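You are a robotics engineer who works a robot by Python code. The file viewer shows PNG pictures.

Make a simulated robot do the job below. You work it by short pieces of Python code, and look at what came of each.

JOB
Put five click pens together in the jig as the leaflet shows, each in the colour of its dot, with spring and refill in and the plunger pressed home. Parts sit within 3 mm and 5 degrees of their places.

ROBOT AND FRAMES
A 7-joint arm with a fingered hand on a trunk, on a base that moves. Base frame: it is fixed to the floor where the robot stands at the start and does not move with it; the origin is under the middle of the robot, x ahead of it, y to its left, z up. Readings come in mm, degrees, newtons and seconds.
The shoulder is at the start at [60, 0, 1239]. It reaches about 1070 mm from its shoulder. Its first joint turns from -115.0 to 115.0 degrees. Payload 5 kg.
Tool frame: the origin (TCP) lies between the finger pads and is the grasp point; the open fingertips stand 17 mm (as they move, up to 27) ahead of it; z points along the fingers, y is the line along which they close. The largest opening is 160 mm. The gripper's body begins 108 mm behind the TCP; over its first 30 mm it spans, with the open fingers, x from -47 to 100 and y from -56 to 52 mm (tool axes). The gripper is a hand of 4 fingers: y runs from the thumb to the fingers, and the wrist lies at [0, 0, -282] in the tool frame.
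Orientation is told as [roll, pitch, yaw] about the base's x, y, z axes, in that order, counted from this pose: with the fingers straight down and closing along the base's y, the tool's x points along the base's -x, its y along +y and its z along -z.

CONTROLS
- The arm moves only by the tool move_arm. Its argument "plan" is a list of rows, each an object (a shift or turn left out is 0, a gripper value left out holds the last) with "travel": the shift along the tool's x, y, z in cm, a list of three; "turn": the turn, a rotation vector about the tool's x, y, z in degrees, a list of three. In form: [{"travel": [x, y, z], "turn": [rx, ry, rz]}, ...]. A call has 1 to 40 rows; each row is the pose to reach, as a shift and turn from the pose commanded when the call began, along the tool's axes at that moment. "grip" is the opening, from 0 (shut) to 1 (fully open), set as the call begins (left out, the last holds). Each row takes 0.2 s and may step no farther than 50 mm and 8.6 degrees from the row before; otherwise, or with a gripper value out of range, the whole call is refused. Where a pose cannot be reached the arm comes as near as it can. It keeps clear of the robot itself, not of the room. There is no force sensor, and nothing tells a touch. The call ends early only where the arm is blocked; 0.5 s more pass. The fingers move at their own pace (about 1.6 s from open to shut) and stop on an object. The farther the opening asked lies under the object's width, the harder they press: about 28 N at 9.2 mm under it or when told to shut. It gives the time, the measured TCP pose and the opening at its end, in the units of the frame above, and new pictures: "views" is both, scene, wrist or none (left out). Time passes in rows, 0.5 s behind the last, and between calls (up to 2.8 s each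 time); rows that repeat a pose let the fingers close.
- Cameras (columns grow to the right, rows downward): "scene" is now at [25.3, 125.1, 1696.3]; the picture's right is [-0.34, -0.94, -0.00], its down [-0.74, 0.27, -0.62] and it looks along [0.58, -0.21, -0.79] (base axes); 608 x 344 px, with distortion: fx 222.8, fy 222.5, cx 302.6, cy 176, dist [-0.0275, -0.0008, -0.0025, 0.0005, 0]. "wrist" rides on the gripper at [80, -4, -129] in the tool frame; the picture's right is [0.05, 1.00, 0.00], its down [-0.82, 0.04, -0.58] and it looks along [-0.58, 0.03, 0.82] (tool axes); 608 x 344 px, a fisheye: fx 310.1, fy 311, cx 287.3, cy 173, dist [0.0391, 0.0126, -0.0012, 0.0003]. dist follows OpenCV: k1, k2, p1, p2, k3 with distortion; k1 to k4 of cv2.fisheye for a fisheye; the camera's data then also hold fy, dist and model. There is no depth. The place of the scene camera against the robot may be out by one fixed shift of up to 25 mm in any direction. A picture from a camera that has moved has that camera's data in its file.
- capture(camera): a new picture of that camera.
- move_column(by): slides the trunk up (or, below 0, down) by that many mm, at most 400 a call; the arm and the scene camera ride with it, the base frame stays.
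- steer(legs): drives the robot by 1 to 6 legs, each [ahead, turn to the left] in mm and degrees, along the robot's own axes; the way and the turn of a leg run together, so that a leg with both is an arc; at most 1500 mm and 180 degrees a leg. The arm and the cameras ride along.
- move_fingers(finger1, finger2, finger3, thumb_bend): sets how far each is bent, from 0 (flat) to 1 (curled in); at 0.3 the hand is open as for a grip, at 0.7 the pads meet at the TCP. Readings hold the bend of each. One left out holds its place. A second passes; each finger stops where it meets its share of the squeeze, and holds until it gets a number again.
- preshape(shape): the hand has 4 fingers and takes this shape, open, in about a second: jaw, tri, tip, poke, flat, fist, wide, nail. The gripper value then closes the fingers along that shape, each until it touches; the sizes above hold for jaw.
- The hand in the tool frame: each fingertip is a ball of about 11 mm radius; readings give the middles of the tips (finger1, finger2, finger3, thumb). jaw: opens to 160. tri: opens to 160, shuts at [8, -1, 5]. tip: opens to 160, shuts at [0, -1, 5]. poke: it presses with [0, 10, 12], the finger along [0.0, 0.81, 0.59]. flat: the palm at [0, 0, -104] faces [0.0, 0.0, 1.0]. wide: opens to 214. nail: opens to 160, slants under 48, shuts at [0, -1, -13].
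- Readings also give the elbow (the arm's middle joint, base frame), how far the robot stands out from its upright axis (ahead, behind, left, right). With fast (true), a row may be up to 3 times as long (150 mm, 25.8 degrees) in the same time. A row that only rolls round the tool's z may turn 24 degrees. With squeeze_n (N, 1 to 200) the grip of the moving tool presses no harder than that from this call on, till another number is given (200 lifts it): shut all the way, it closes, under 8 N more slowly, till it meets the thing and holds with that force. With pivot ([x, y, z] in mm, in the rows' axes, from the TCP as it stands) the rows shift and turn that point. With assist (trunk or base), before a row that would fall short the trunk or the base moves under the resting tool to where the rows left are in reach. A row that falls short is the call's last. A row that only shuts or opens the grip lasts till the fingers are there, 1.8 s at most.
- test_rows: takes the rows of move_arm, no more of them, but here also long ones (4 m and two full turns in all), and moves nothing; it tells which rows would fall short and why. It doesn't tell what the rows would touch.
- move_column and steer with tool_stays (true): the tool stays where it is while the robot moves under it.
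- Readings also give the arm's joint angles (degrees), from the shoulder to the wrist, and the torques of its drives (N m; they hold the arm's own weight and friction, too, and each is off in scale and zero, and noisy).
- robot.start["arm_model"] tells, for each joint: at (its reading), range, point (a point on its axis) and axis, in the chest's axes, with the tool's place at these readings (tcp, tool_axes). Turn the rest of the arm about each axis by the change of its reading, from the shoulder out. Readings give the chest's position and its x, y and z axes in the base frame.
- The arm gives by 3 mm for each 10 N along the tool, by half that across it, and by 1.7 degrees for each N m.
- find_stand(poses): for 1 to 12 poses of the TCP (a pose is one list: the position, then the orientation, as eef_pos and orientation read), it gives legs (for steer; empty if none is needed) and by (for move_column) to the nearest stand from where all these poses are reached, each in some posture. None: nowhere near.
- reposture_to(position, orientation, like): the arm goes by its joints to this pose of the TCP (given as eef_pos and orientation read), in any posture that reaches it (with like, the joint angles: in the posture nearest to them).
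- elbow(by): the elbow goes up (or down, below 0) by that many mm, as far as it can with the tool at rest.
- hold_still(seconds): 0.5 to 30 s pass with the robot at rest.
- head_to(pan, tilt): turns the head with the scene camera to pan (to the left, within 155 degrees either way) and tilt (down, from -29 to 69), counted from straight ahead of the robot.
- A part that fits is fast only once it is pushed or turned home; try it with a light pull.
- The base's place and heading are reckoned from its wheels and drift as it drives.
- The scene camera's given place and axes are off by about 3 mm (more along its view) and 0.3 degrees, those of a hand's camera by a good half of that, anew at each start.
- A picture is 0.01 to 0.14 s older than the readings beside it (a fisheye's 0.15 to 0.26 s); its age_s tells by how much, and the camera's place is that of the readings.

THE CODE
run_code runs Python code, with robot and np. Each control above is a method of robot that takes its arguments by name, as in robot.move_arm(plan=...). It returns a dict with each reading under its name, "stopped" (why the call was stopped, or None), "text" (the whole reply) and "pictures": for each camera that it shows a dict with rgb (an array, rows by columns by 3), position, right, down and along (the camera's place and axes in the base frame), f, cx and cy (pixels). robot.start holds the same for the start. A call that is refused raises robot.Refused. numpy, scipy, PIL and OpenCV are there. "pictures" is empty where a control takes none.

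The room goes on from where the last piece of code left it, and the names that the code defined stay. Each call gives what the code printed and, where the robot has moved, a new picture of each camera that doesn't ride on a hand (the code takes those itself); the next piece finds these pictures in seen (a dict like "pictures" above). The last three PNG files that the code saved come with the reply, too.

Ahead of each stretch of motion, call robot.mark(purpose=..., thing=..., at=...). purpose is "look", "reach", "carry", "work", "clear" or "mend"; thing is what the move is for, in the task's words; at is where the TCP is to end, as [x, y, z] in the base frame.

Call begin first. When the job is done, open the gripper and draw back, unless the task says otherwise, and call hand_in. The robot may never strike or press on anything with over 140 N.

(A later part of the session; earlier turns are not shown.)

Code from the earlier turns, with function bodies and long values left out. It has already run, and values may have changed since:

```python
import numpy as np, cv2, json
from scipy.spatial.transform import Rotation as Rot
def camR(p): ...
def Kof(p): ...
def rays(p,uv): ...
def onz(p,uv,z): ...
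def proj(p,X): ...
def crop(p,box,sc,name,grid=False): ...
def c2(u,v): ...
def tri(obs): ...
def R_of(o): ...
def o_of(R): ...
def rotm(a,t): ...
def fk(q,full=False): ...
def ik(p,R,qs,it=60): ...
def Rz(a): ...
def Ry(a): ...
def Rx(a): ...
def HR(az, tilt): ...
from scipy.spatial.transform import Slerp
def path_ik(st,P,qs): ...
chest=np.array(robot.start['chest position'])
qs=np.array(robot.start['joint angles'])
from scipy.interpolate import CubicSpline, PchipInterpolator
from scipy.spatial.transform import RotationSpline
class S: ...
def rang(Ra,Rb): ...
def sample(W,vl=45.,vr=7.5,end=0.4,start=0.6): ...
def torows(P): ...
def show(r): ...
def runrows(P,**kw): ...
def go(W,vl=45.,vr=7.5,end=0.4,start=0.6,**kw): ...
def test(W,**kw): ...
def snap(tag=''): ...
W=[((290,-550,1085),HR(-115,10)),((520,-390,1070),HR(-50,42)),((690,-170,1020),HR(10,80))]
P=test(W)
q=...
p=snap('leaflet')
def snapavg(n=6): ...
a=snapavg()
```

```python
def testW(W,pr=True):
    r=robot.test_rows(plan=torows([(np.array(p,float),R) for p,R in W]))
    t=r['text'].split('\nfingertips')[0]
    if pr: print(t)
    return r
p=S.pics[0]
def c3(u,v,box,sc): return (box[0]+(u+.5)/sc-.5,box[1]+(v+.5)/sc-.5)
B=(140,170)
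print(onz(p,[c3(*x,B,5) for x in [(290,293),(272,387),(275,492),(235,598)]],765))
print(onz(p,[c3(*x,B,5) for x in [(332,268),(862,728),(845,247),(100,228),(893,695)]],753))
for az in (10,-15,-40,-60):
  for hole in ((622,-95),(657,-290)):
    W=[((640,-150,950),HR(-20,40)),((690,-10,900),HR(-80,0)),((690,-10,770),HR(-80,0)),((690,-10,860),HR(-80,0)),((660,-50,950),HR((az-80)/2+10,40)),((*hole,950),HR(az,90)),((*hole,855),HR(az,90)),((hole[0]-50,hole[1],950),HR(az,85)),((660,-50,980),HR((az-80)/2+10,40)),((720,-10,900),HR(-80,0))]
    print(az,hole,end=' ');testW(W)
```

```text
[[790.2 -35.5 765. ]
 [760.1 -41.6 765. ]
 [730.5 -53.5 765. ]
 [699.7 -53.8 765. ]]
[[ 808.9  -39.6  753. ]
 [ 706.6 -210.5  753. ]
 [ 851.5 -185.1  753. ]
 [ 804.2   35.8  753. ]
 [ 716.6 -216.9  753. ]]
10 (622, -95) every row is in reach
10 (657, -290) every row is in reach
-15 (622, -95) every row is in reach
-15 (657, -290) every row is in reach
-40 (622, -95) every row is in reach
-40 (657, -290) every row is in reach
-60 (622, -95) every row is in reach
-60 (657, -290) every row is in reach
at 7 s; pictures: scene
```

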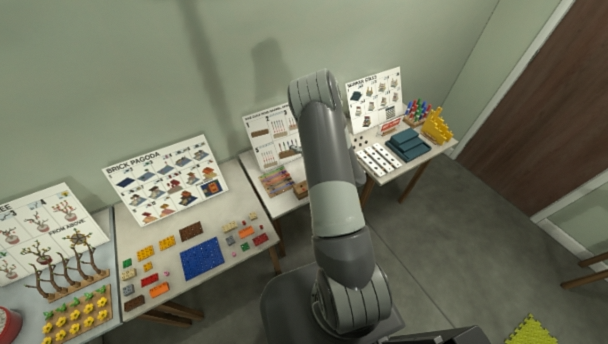

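```python
print(onz(p,[c3(*x,B,5) for x in [(947,288),(1090,288),(1226,288),(1357,288)]],790))
print(onz(p,[c3(*x,B,5) for x in [(953,475),(1098,473),(1240,468),(1375,462)]],765))
print(onz(p,[c3(*x,B,5) for x in [(960,660),(1110,660),(1258,652)]],755))
for tilt in (0,15,30,45,60):
  for az in (10,-20):
    W=[((700,-250,1000),HR(az,tilt)),((835,-360,960),HR(az,tilt)),((835,-360,880),HR(az,tilt)),((755,-375,775),HR(az,tilt)),((622,-95,1000),HR(az,tilt)),((622,-95,890),HR(az,tilt))]
    print(tilt,az,end=' ');testW(W)
```

```text
[[ 816.4 -213.5  790. ]
 [ 824.2 -252.   790. ]
 [ 831.5 -290.3  790. ]
 [ 838.6 -329.4  790. ]]
[[ 775.1 -223.5  765. ]
 [ 782.6 -262.1  765. ]
 [ 790.6 -301.8  765. ]
 [ 798.5 -341.8  765. ]]
[[ 728.  -232.2  755. ]
 [ 734.2 -270.6  755. ]
 [ 741.8 -310.2  755. ]]
0 10 would fall short: row 2, 3, 4 (row 2: the arm is stretched; short by 75.0 mm and 0.0 degrees; another posture of the arm reaches the last pose; with assist the robot looks for a place from which the rows are in reach)
0 -20 would fall short: row 2, 3, 4 (row 2: the arm is stretched; short by 75.0 mm and 0.0 degrees; another posture of the arm reaches the last pose; with assist the robot looks for a place from which the rows are in reach)
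15 10 would fall short: row 2, 3 (row 2: the arm is stretched; short by 11.0 mm and 0.0 degrees; another posture of the arm reaches the last pose; with assist the robot looks for a place from which the rows are in reach)
15 -20 every row is in reach
30 10 every row is in reach
30 -20 every row is in reach
45 10 every row is in reach
45 -20 every row is in reach
60 10 every row is in reach
60 -20 every row is in reach
at 7 s; pictures: scene
```

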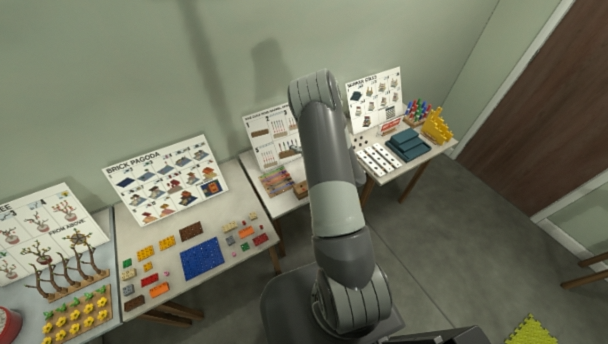

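```python
robot.mark(purpose='reach',thing='blue barrel (picturing the jig on the way)',at=[660,-150,930])
r=go([((660,-150,930),HR(0,35))])
def snap(tag='',n=5):
    ims=[robot.capture(camera='wrist')['pictures']['wrist'] for i in range(n)]
    p=ims[-1];p['rgb']=np.array([i['rgb'] for i in ims],float).mean(0).round().astype(np.uint8)
    p['tag']=tag;p['eef']=np.array(S.last['eef_pos']);p['R']=R_of(S.last['orientation']);p['cmd']=(S.p.copy(),S.R.copy());p['tips']=S.last['fingertips'];p['q']=S.last['joint angles']
    S.pics.append(p);print('pic',len(S.pics)-1,tag);return p
p=snap('jig');crop(p,(0,0,608,344),2.6,'w.png')
```

```text
t 8.8 stop None pos [656.5, -152.2, 928.4] ori [0.1, 34.9, -180.0] w 159.9 q [-10.7, 46.6, -34.6, 118.3, -49.8, -38.4, 157.9] chest 1238.6
   err [-3.5 -2.2 -1.6] [-0.1  0.1 -0.1]
pic 1 jig
at 9 s; pictures: scene, w.png
```

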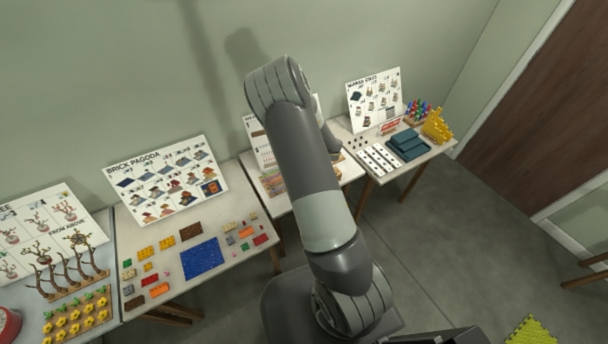

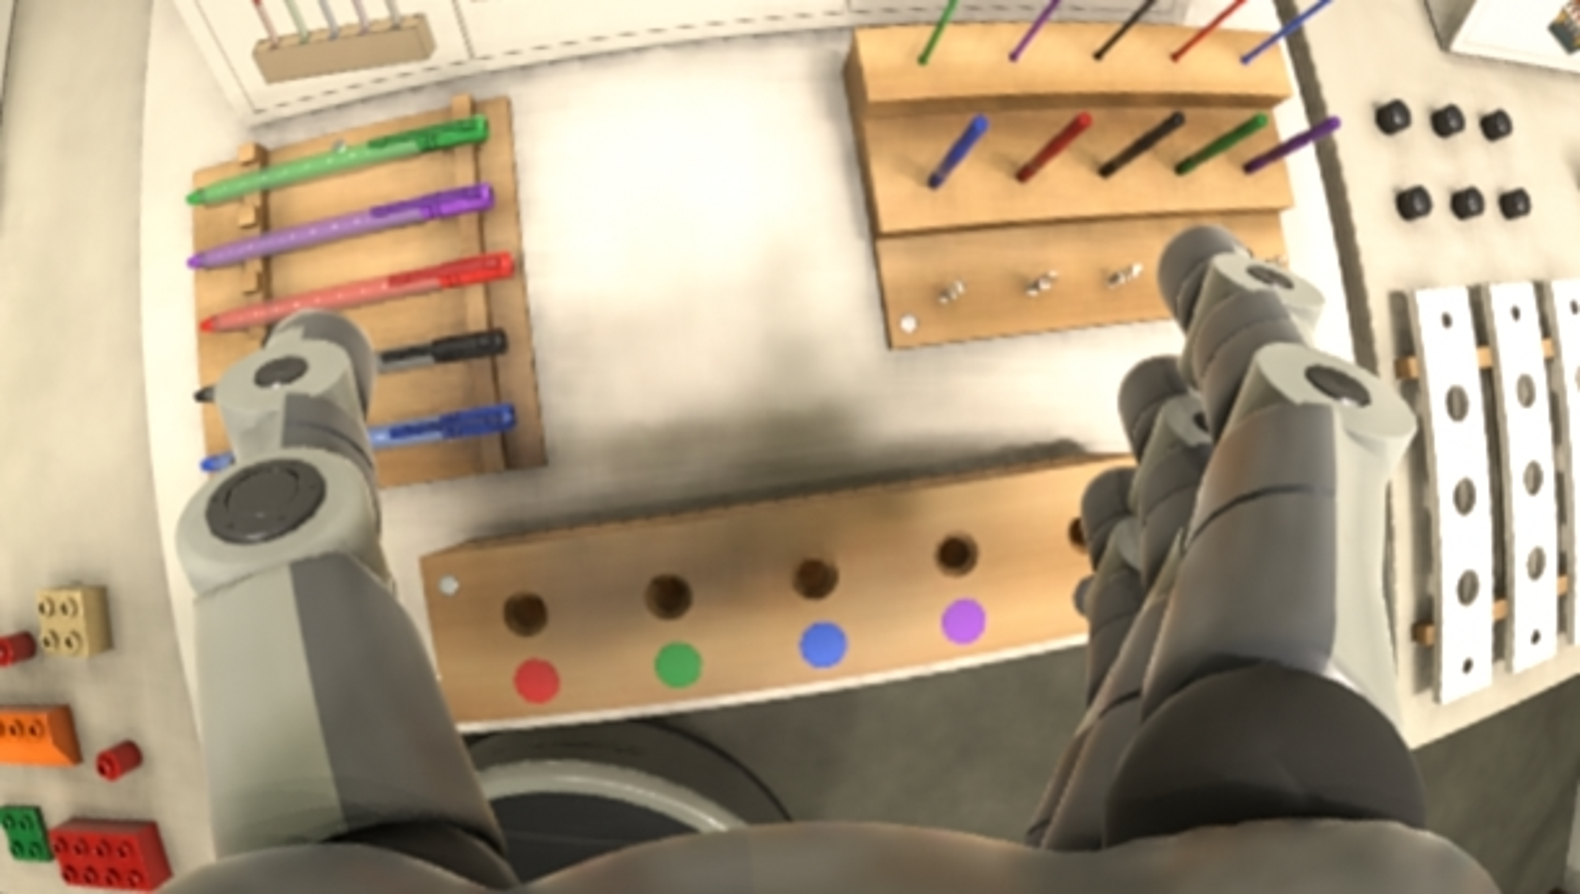

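```python
p1=S.pics[1];p=S.pics[0]
crop(p1,(60,20,230,200),7,'a.png');crop(p1,(315,0,525,145),7,'b.png');crop(p1,(150,165,440,290),5,'c.png')
f=lambda u,v:c3(u,v,(0,0),2.6)
g=lambda u,v:c3(u,v,B,5)
for n,a,b in [('screw',g(893,695),f(908,323)),('refill g base',g(947,290),f(922,61)),('refill p base',g(1090,290),f(1014,57)),('pl b top',g(996,343),f(981,123)),('pl r top',g(1162,343),f(1085,119)),('pl k top',g(1320,341),f(1179,118)),('pl b base',g(953,475),f(934,183)),('green end',g(291,295),f(487,128)),('purple end',g(272,388),f(491,196)),('red end',g(275,493),f(512,264)),('tray corner',g(332,268),f(510,97)),('rack top BL',g(845,243),f(856,31))]:
    print(n,*tri([(p,a),(p1,b)]))
```

```text
screw [ 696.2 -211.3  804.2] [1.19, 1.19]
refill g base [ 781.9 -208.5  835.1] [1.46, 1.46]
refill p base [ 788.7 -241.7  834.6] [1.67, 1.67]
pl b top [ 743.9 -216.   873.4] [1.27, 1.27]
pl r top [ 750.9 -249.4  871.8] [1.61, 1.61]
pl k top [ 758.  -283.6  870.3] [1.97, 1.97]
pl b base [ 743.6 -216.4  819.4] [1.41, 1.41]
green end [753.1 -61.7 826.3] [0.5, 0.5]
purple end [729.5 -65.2 823.9] [0.28, 0.28]
red end [707.4 -72.9 817.8] [0.28, 0.28]
tray corner [767.7 -65.9 818.8] [0.87, 0.87]
rack top BL [ 786.9 -184.3  840.6] [0.44, 0.44]
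at 9 s; pictures: a.png, b.png, c.png
```

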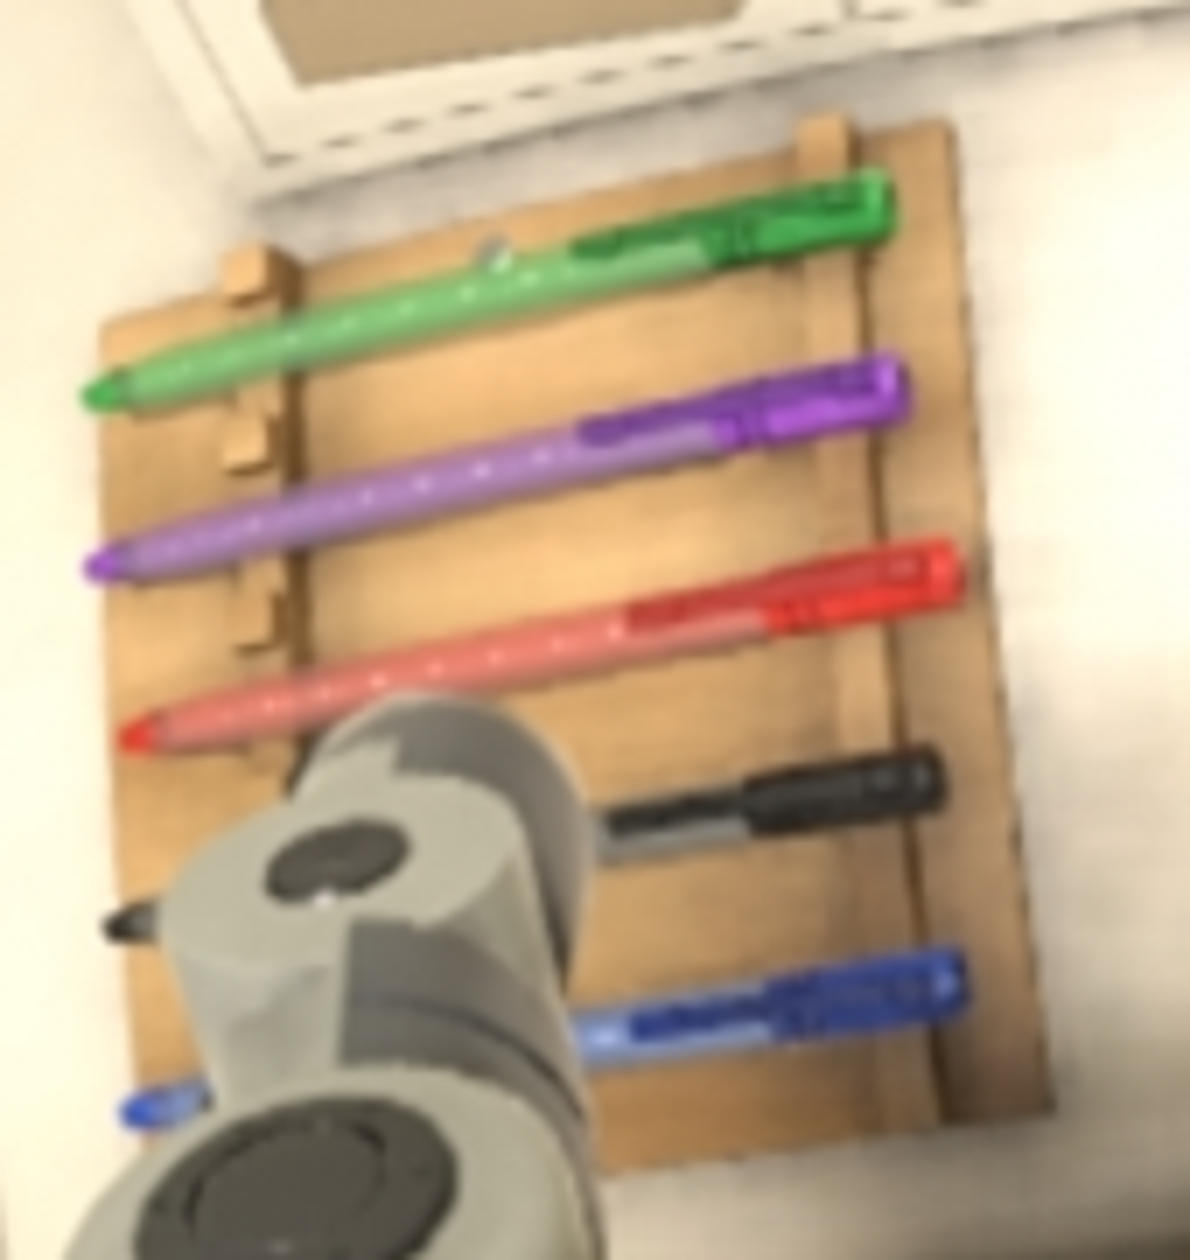

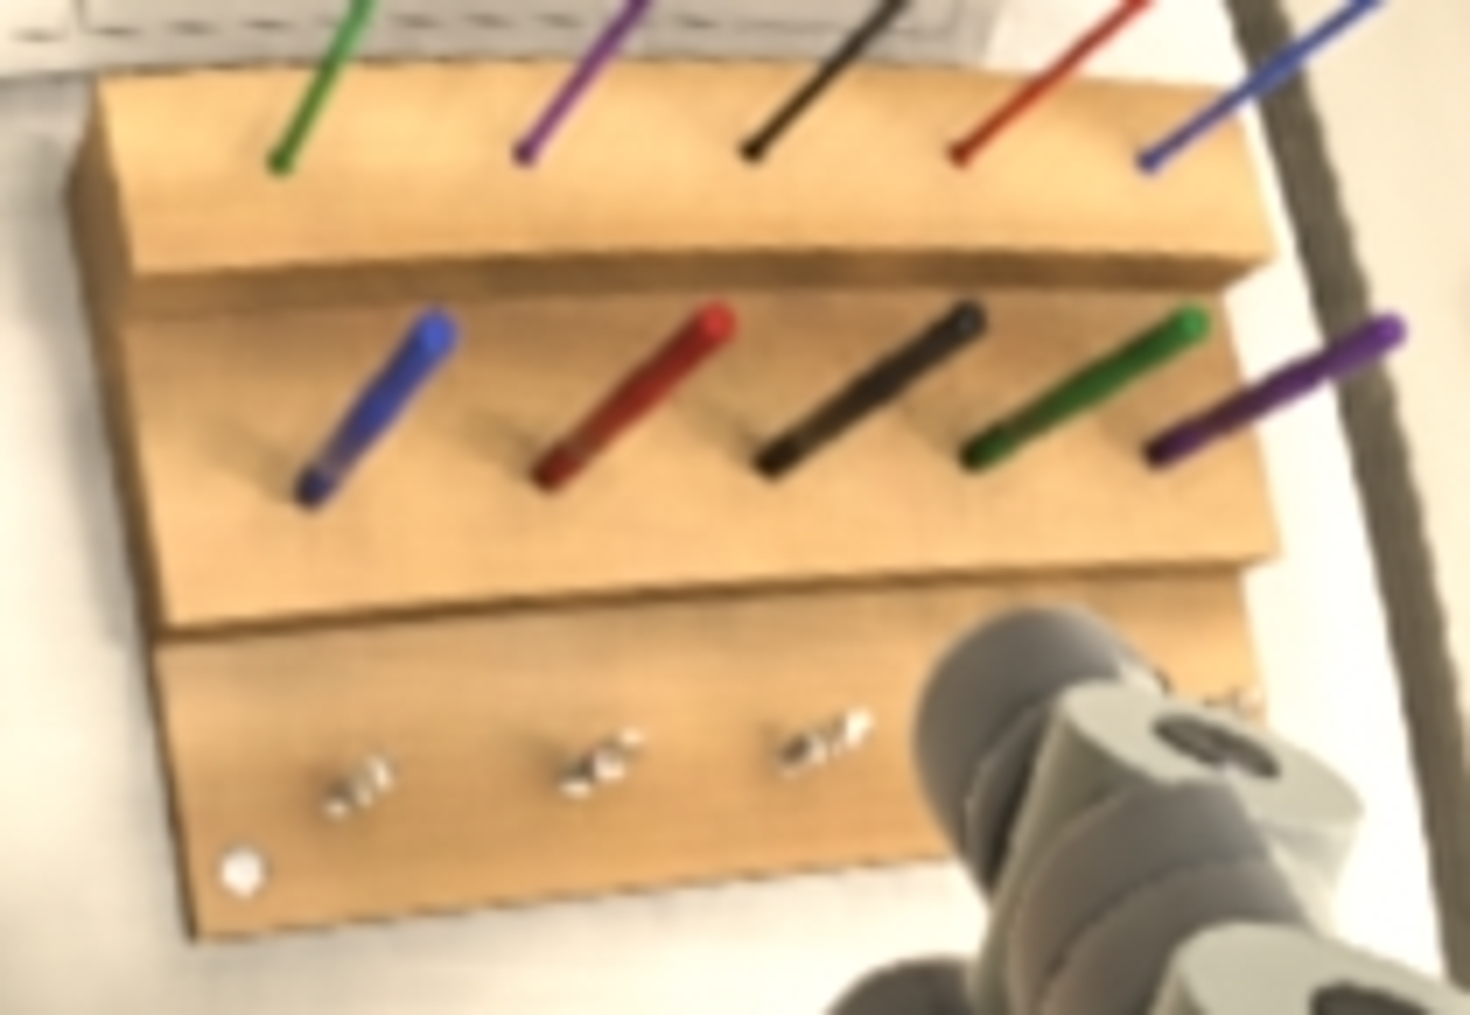

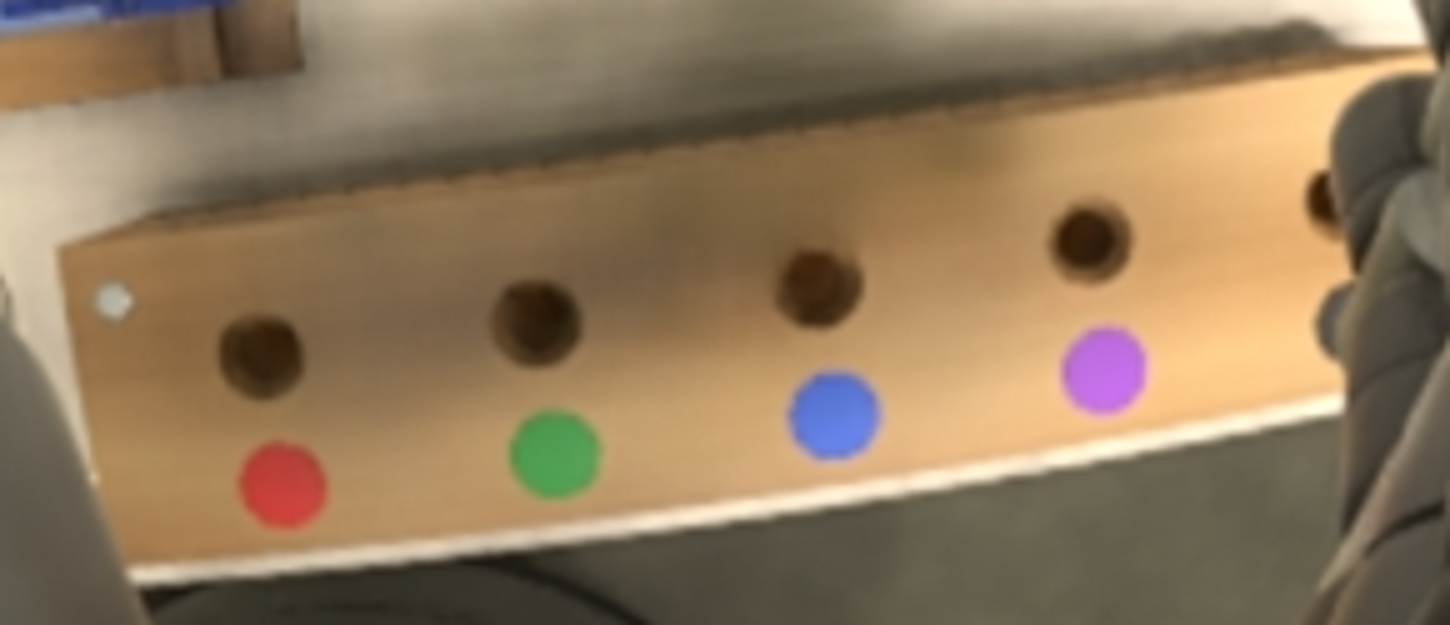

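```python
print(onz(p1,[f(250,127),f(545,464),f(891,348)],802))
print(onz(p1,[f(525,613),f(668,596),f(815,579),f(956,554),f(423,556)],852))
robot.mark(purpose='look',thing='leaflet (clip direction) and barrels',at=[742,-122,885])
r=go([((700,-120,918),HR(3,48)),((742,-122,885),HR(5,62))],vl=14,vr=4,grip=0.1)
print(r['fingertips'],r['bend'])
p=snap('leaflet close');crop(p,(0,0,608,344),2.6,'w.png');crop(p,(170,0,480,120),5,'a.png')
```

```text
[[ 769.    49.7  802. ]
 [ 640.5  -85.1  802. ]
 [ 686.6 -204.9  802. ]]
[[ 598.3  -91.4  852. ]
 [ 605.8 -133.3  852. ]
 [ 612.5 -175.3  852. ]
 [ 620.9 -216.9  852. ]
 [ 613.1  -59.5  852. ]]
t 11.1 stop None pos [739.8, -121.6, 883.4] ori [0.0, 61.7, -175.0] w 30.6 q [-5.9, 64.9, -26.6, 111.1, -2.3, -73.9, 138.6] chest 1238.2
   err [-2.2  0.4 -1.6] [-0.   0.3  0. ]
[[30.0, 19.2, 6.4], [-1.0, 20.5, 6.0], [-30.1, 20.1, 6.4], [0.1, -33.8, 3.9]] [0.65, 0.65, 0.65, 0.59]
pic 2 leaflet close
at 11 s; pictures: scene, w.png, a.png
```

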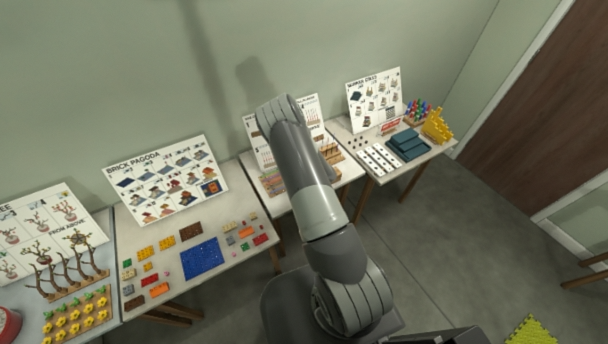

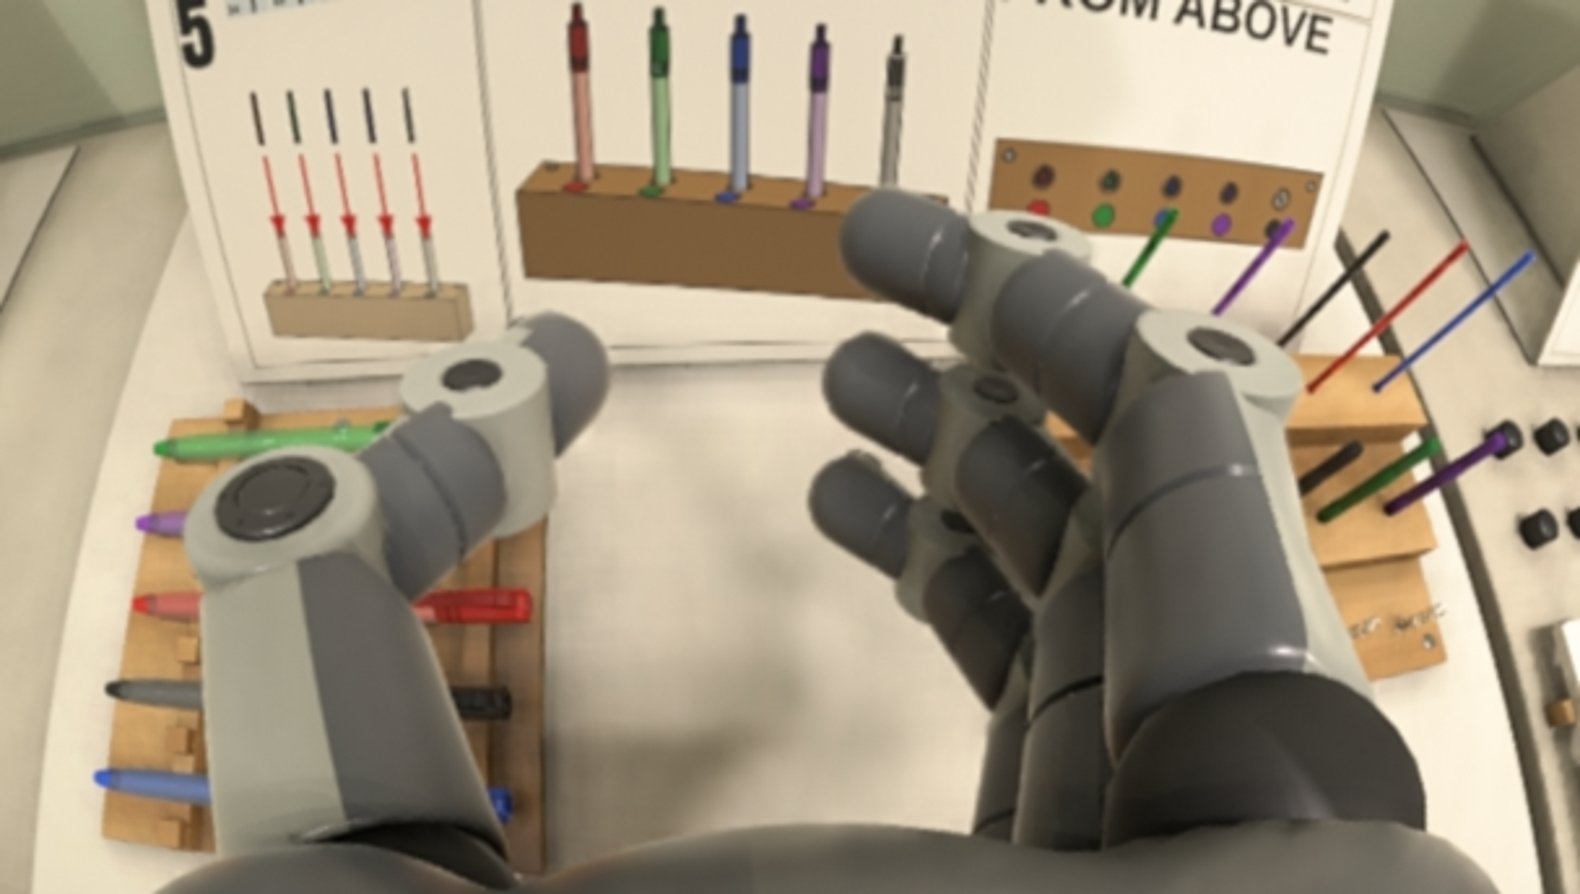

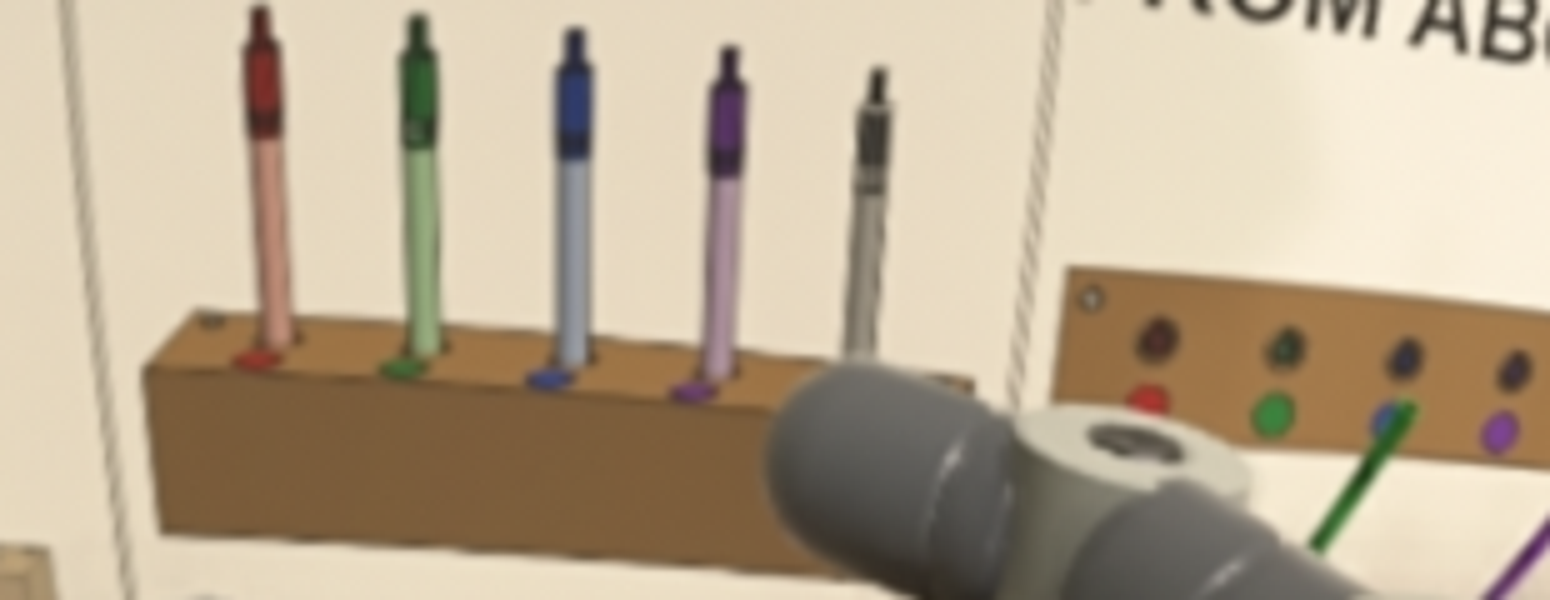

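```python
old=S.pics[2]
p=snap('leaflet close rest',n=10)
print(old['position'],p['position'],old['along'],p['along'])
crop(p,(0,0,608,344),2.6,'w.png');crop(p,(385,50,515,100),12,'a.png');crop(p,(205,0,365,85),10,'b.png')
```

```text
pic 3 leaflet close rest
[ 664.5 -124.9 1016.9] [ 664.6 -124.9 1016.8] [ 0.4  0.  -0.9] [ 0.4  0.  -0.9]
at 11 s; pictures: w.png, a.png, b.png
```

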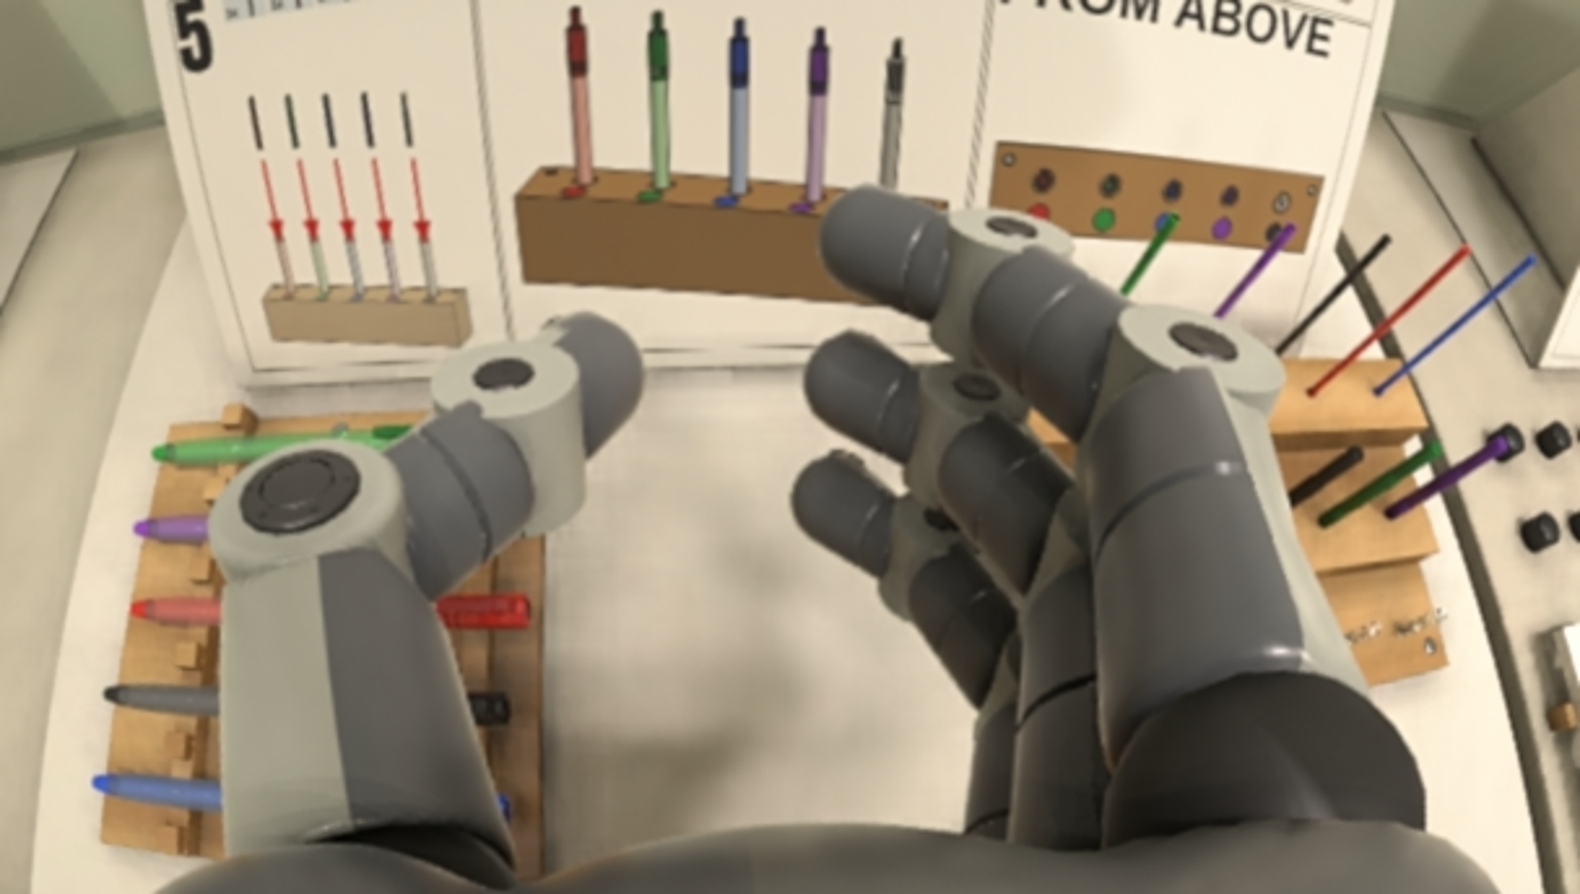

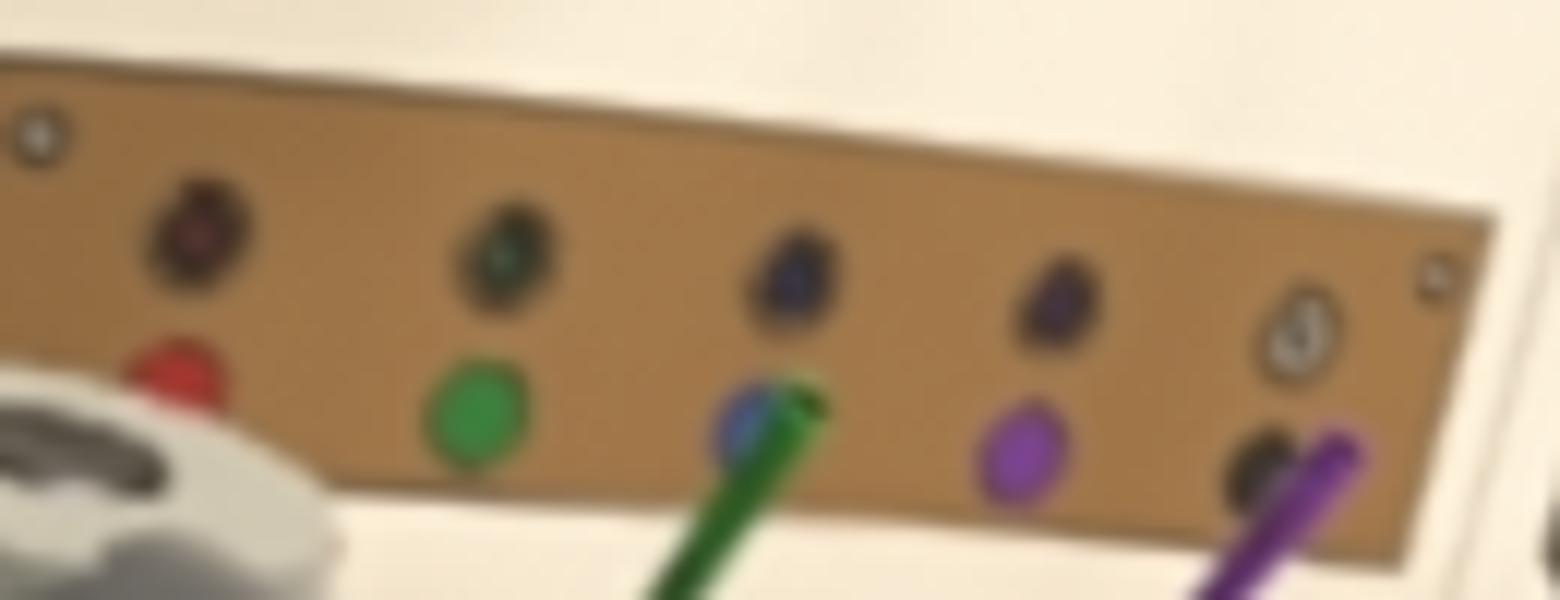

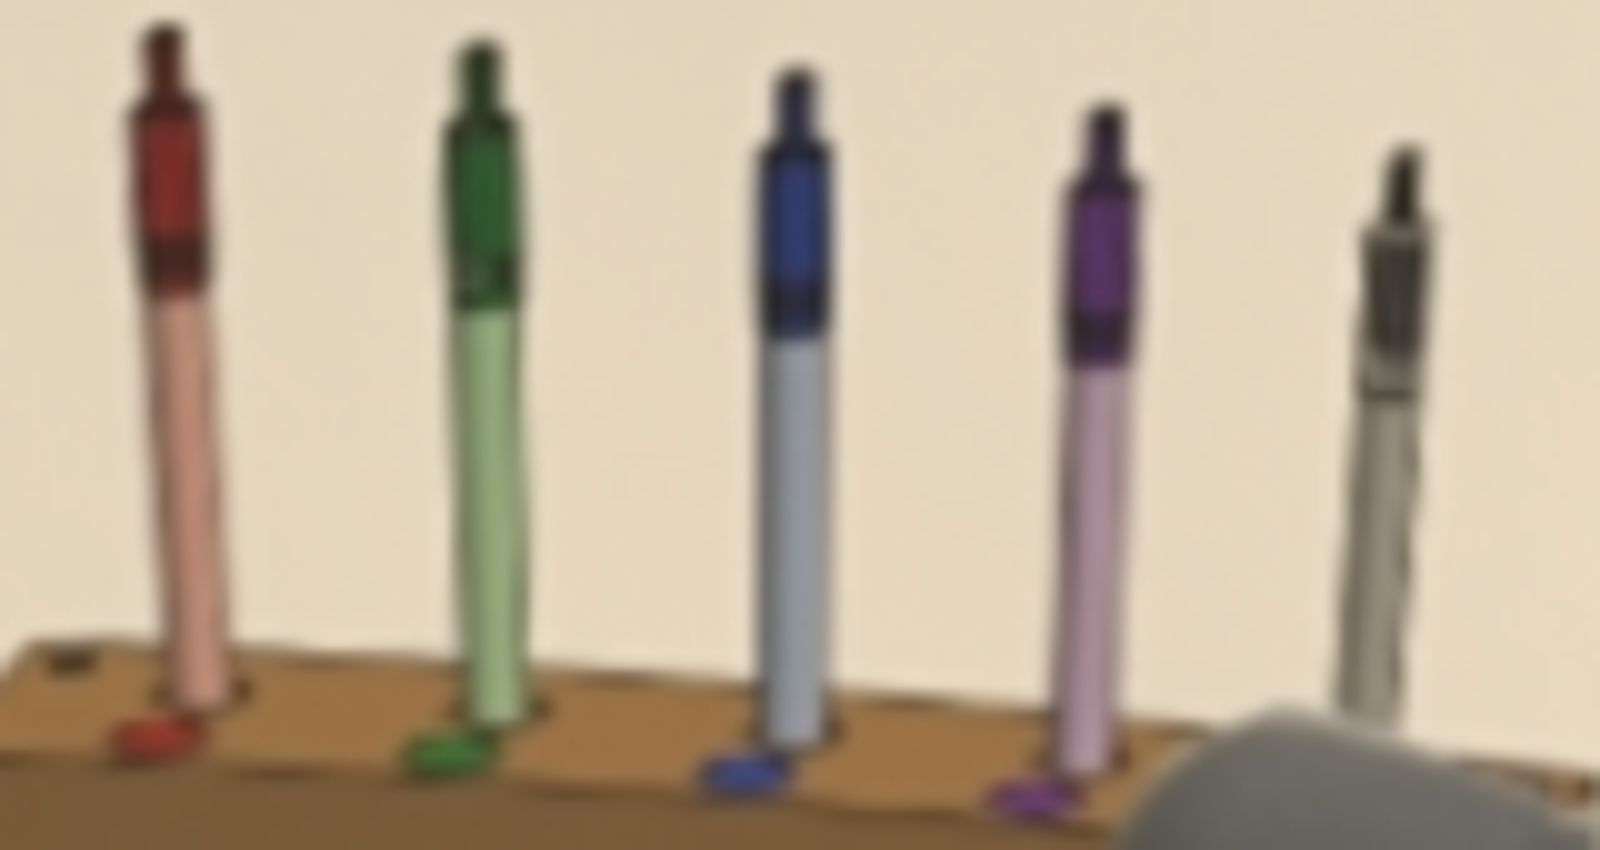

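```python
p3=S.pics[3]
A7=lambda u,v:c3(u,v,(60,20),7)
B7=lambda u,v:c3(u,v,(315,0),7)
for n,a,b in [('g tip',A7(84,397),f(153,454)),('p tip',A7(86,568),f(135,529)),('r tip',A7(121,741),f(131,609)),('k tip',A7(105,929),f(105,694)),('b tip',A7(122,1113),f(93,783)),('r end',A7(960,572),f(529,611)),('k end',A7(944,778),f(510,708)),('tray BL',A7(102,325),f(170,426)),('leaf BL',A7(252,208),f(246,386)),('post far',A7(245,268),f(235,412)),('screw',A7(493,252),f(340,431)),
   ('pl p top',B7(1388,329),f(1501,446)),('pl g top',B7(1190,323),f(1434,450)),('pl p base',B7(1158,457),f(1391,513)),('rf r base',B7(958,156),f(1312,393)),('rf b base',B7(1146,163),f(1378,391))]:
    print(n,*tri([(p1,a),(p3,b)]))
crop(p3,(25,145,225,335),6,'a.png')
```

```text
g tip [737.4  65.2 815.4] [1.8, 1.8]
p tip [713.5  65.6 809.6] [1.89, 1.89]
r tip [689.2  60.5 804.1] [2.19, 2.19]
k tip [662.   69.7 793.2] [2.01, 2.01]
b tip [633.9  67.4 790.2] [1.74, 1.74]
r end [689.4 -96.7 905.6] [1.67, 1.67]
k end [703.6 -25.2 643.5] [1.46, 1.46]
tray BL [749.6  66.8 811.4] [1.79, 1.79]
leaf BL [758.6  29.7 828.5] [2.33, 2.33]
post far [750.7  31.  826.4] [2.06, 2.06]
screw [747.2 -11.1 832.5] [1.15, 1.15]
pl p top [ 773.9 -355.5  861.2] [0.85, 0.85]
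pl g top [ 768.3 -321.8  860.2] [1.03, 1.03]
pl p base [ 774.1 -356.2  805.6] [1.65, 1.65]
rf r base [ 806.9 -311.8  823.6] [1.27, 1.27]
rf b base [ 813.4 -345.8  823.5] [1.39, 1.39]
at 11 s; pictures: a.png
```

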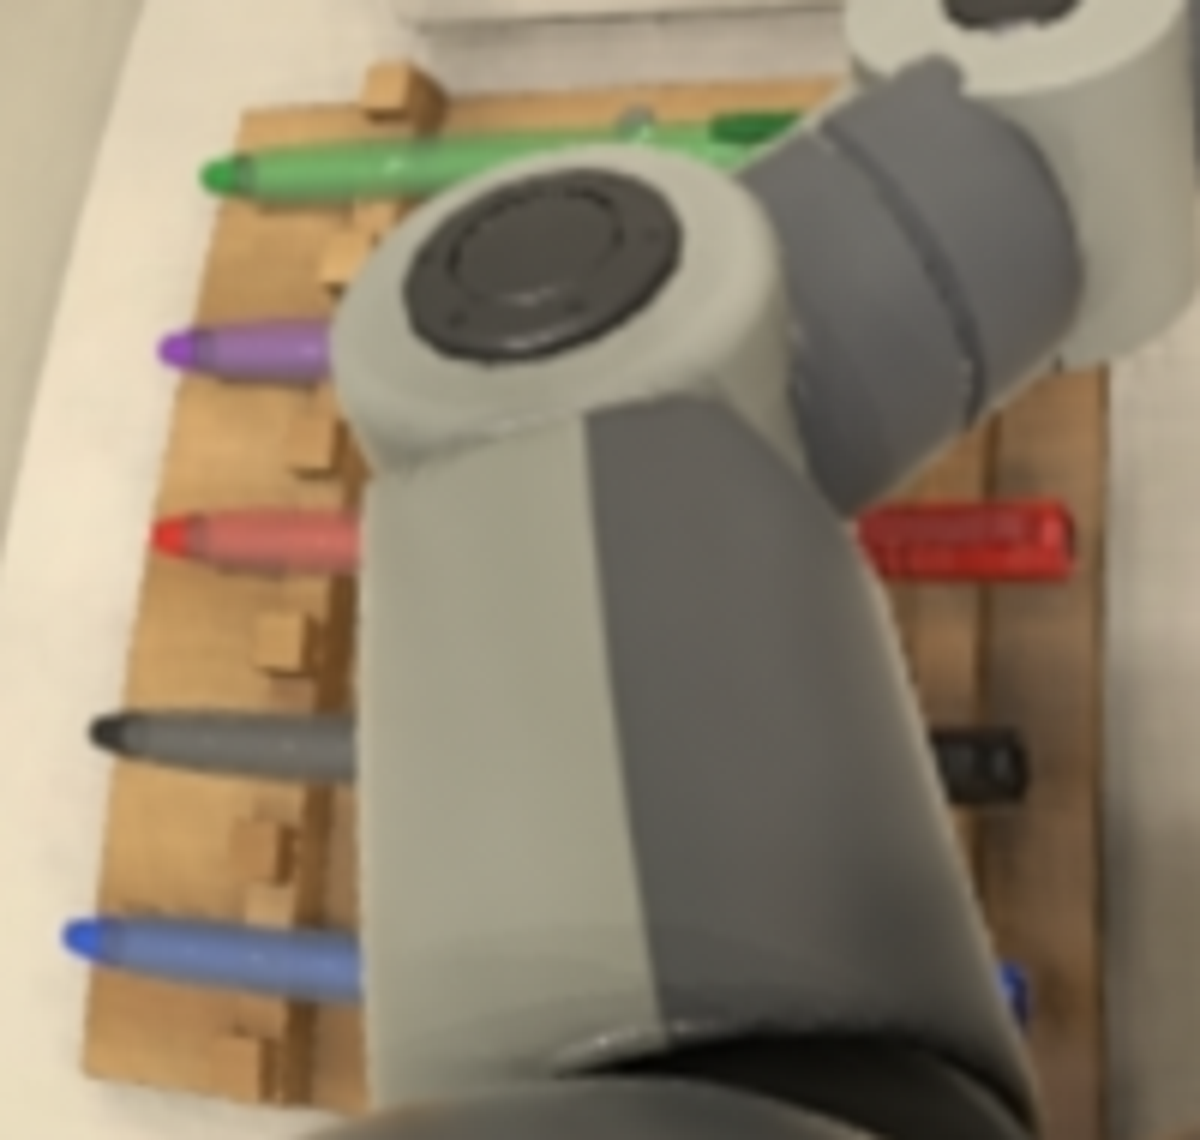

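```python
PSI=10.2
def BR(rho,psi=None,tilt=0): return Rz(PSI if psi is None else psi)@Ry(-rho)@HR(-90,tilt)
robot.mark(purpose='reach',thing='blue barrel',at=[635,-8,895])
W=[((690,-60,910),Slerp([0,1],Rot.from_matrix([S.R,BR(20)]))(0.5).as_matrix()),((635,-8,895),BR(20))]
testW(W)
r=go(W)
print(r['fingertips'],r['bend'])
```

```text
every row is in reach
t 14.6 stop None pos [632.6, -5.7, 894.1] ori [-19.9, 0.0, 100.0] w 15.4 q [7.7, 41.5, 5.7, 115.1, 11.6, 5.0, 152.1] chest 1238.7
   err [-2.4  2.3 -0.9] [-0.   0.1 -0.2]
[[30.2, 18.9, 8.0], [0.6, 19.6, 6.8], [-29.9, 19.2, 7.2], [-0.2, -21.7, 3.9]] [0.66, 0.66, 0.66, 0.66]
at 15 s; pictures: scene
```

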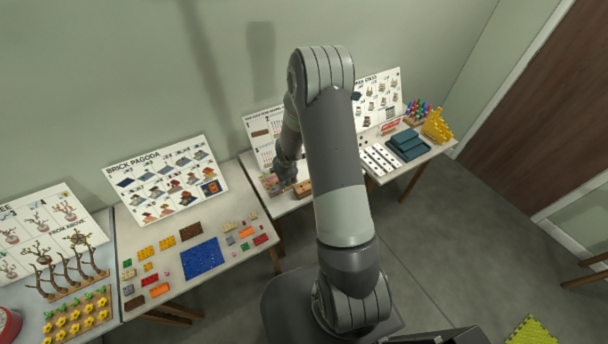

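```python
p=snap('pre blue');crop(p,(0,0,608,344),2.6,'w.png');print(p['position'],p['eef'])
print(p['R'].T@(p['position']-p['eef']))
```

```text
pic 4 pre blue
[ 606.8  -91.8 1018.4] [632.6  -5.7 894.1]
[  80.3   -4.4 -130.6]
at 15 s; pictures: w.png
```

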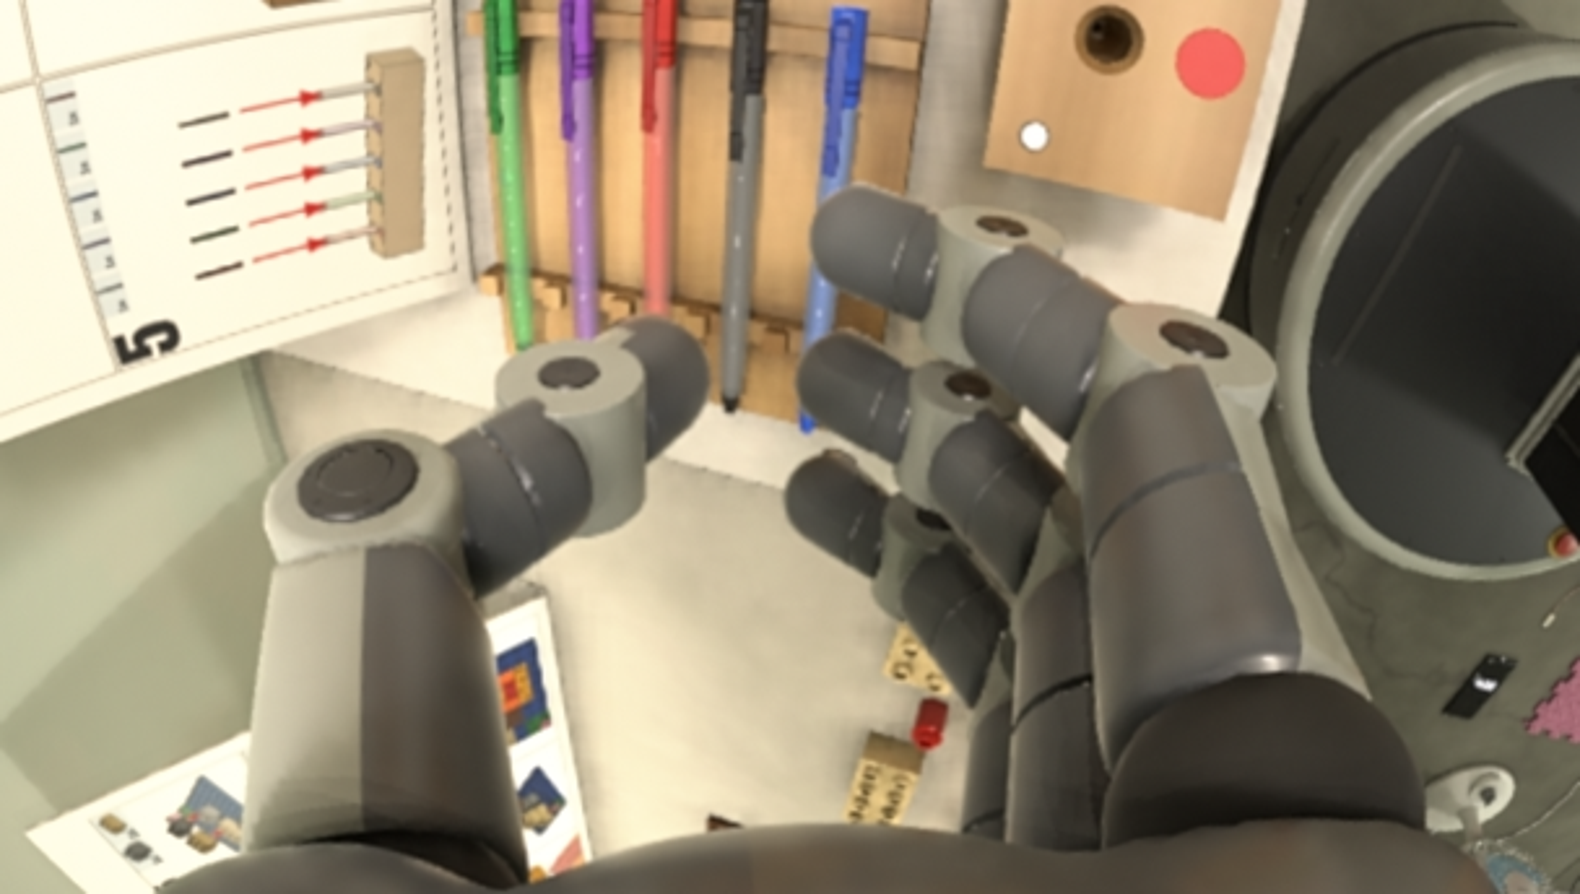

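```python
p4=S.pics[4]
crop(p4,(170,0,370,175),7,'a.png');crop(p4,(370,0,510,100),8,'b.png')
```

```text
at 15 s; pictures: a.png, b.png
```

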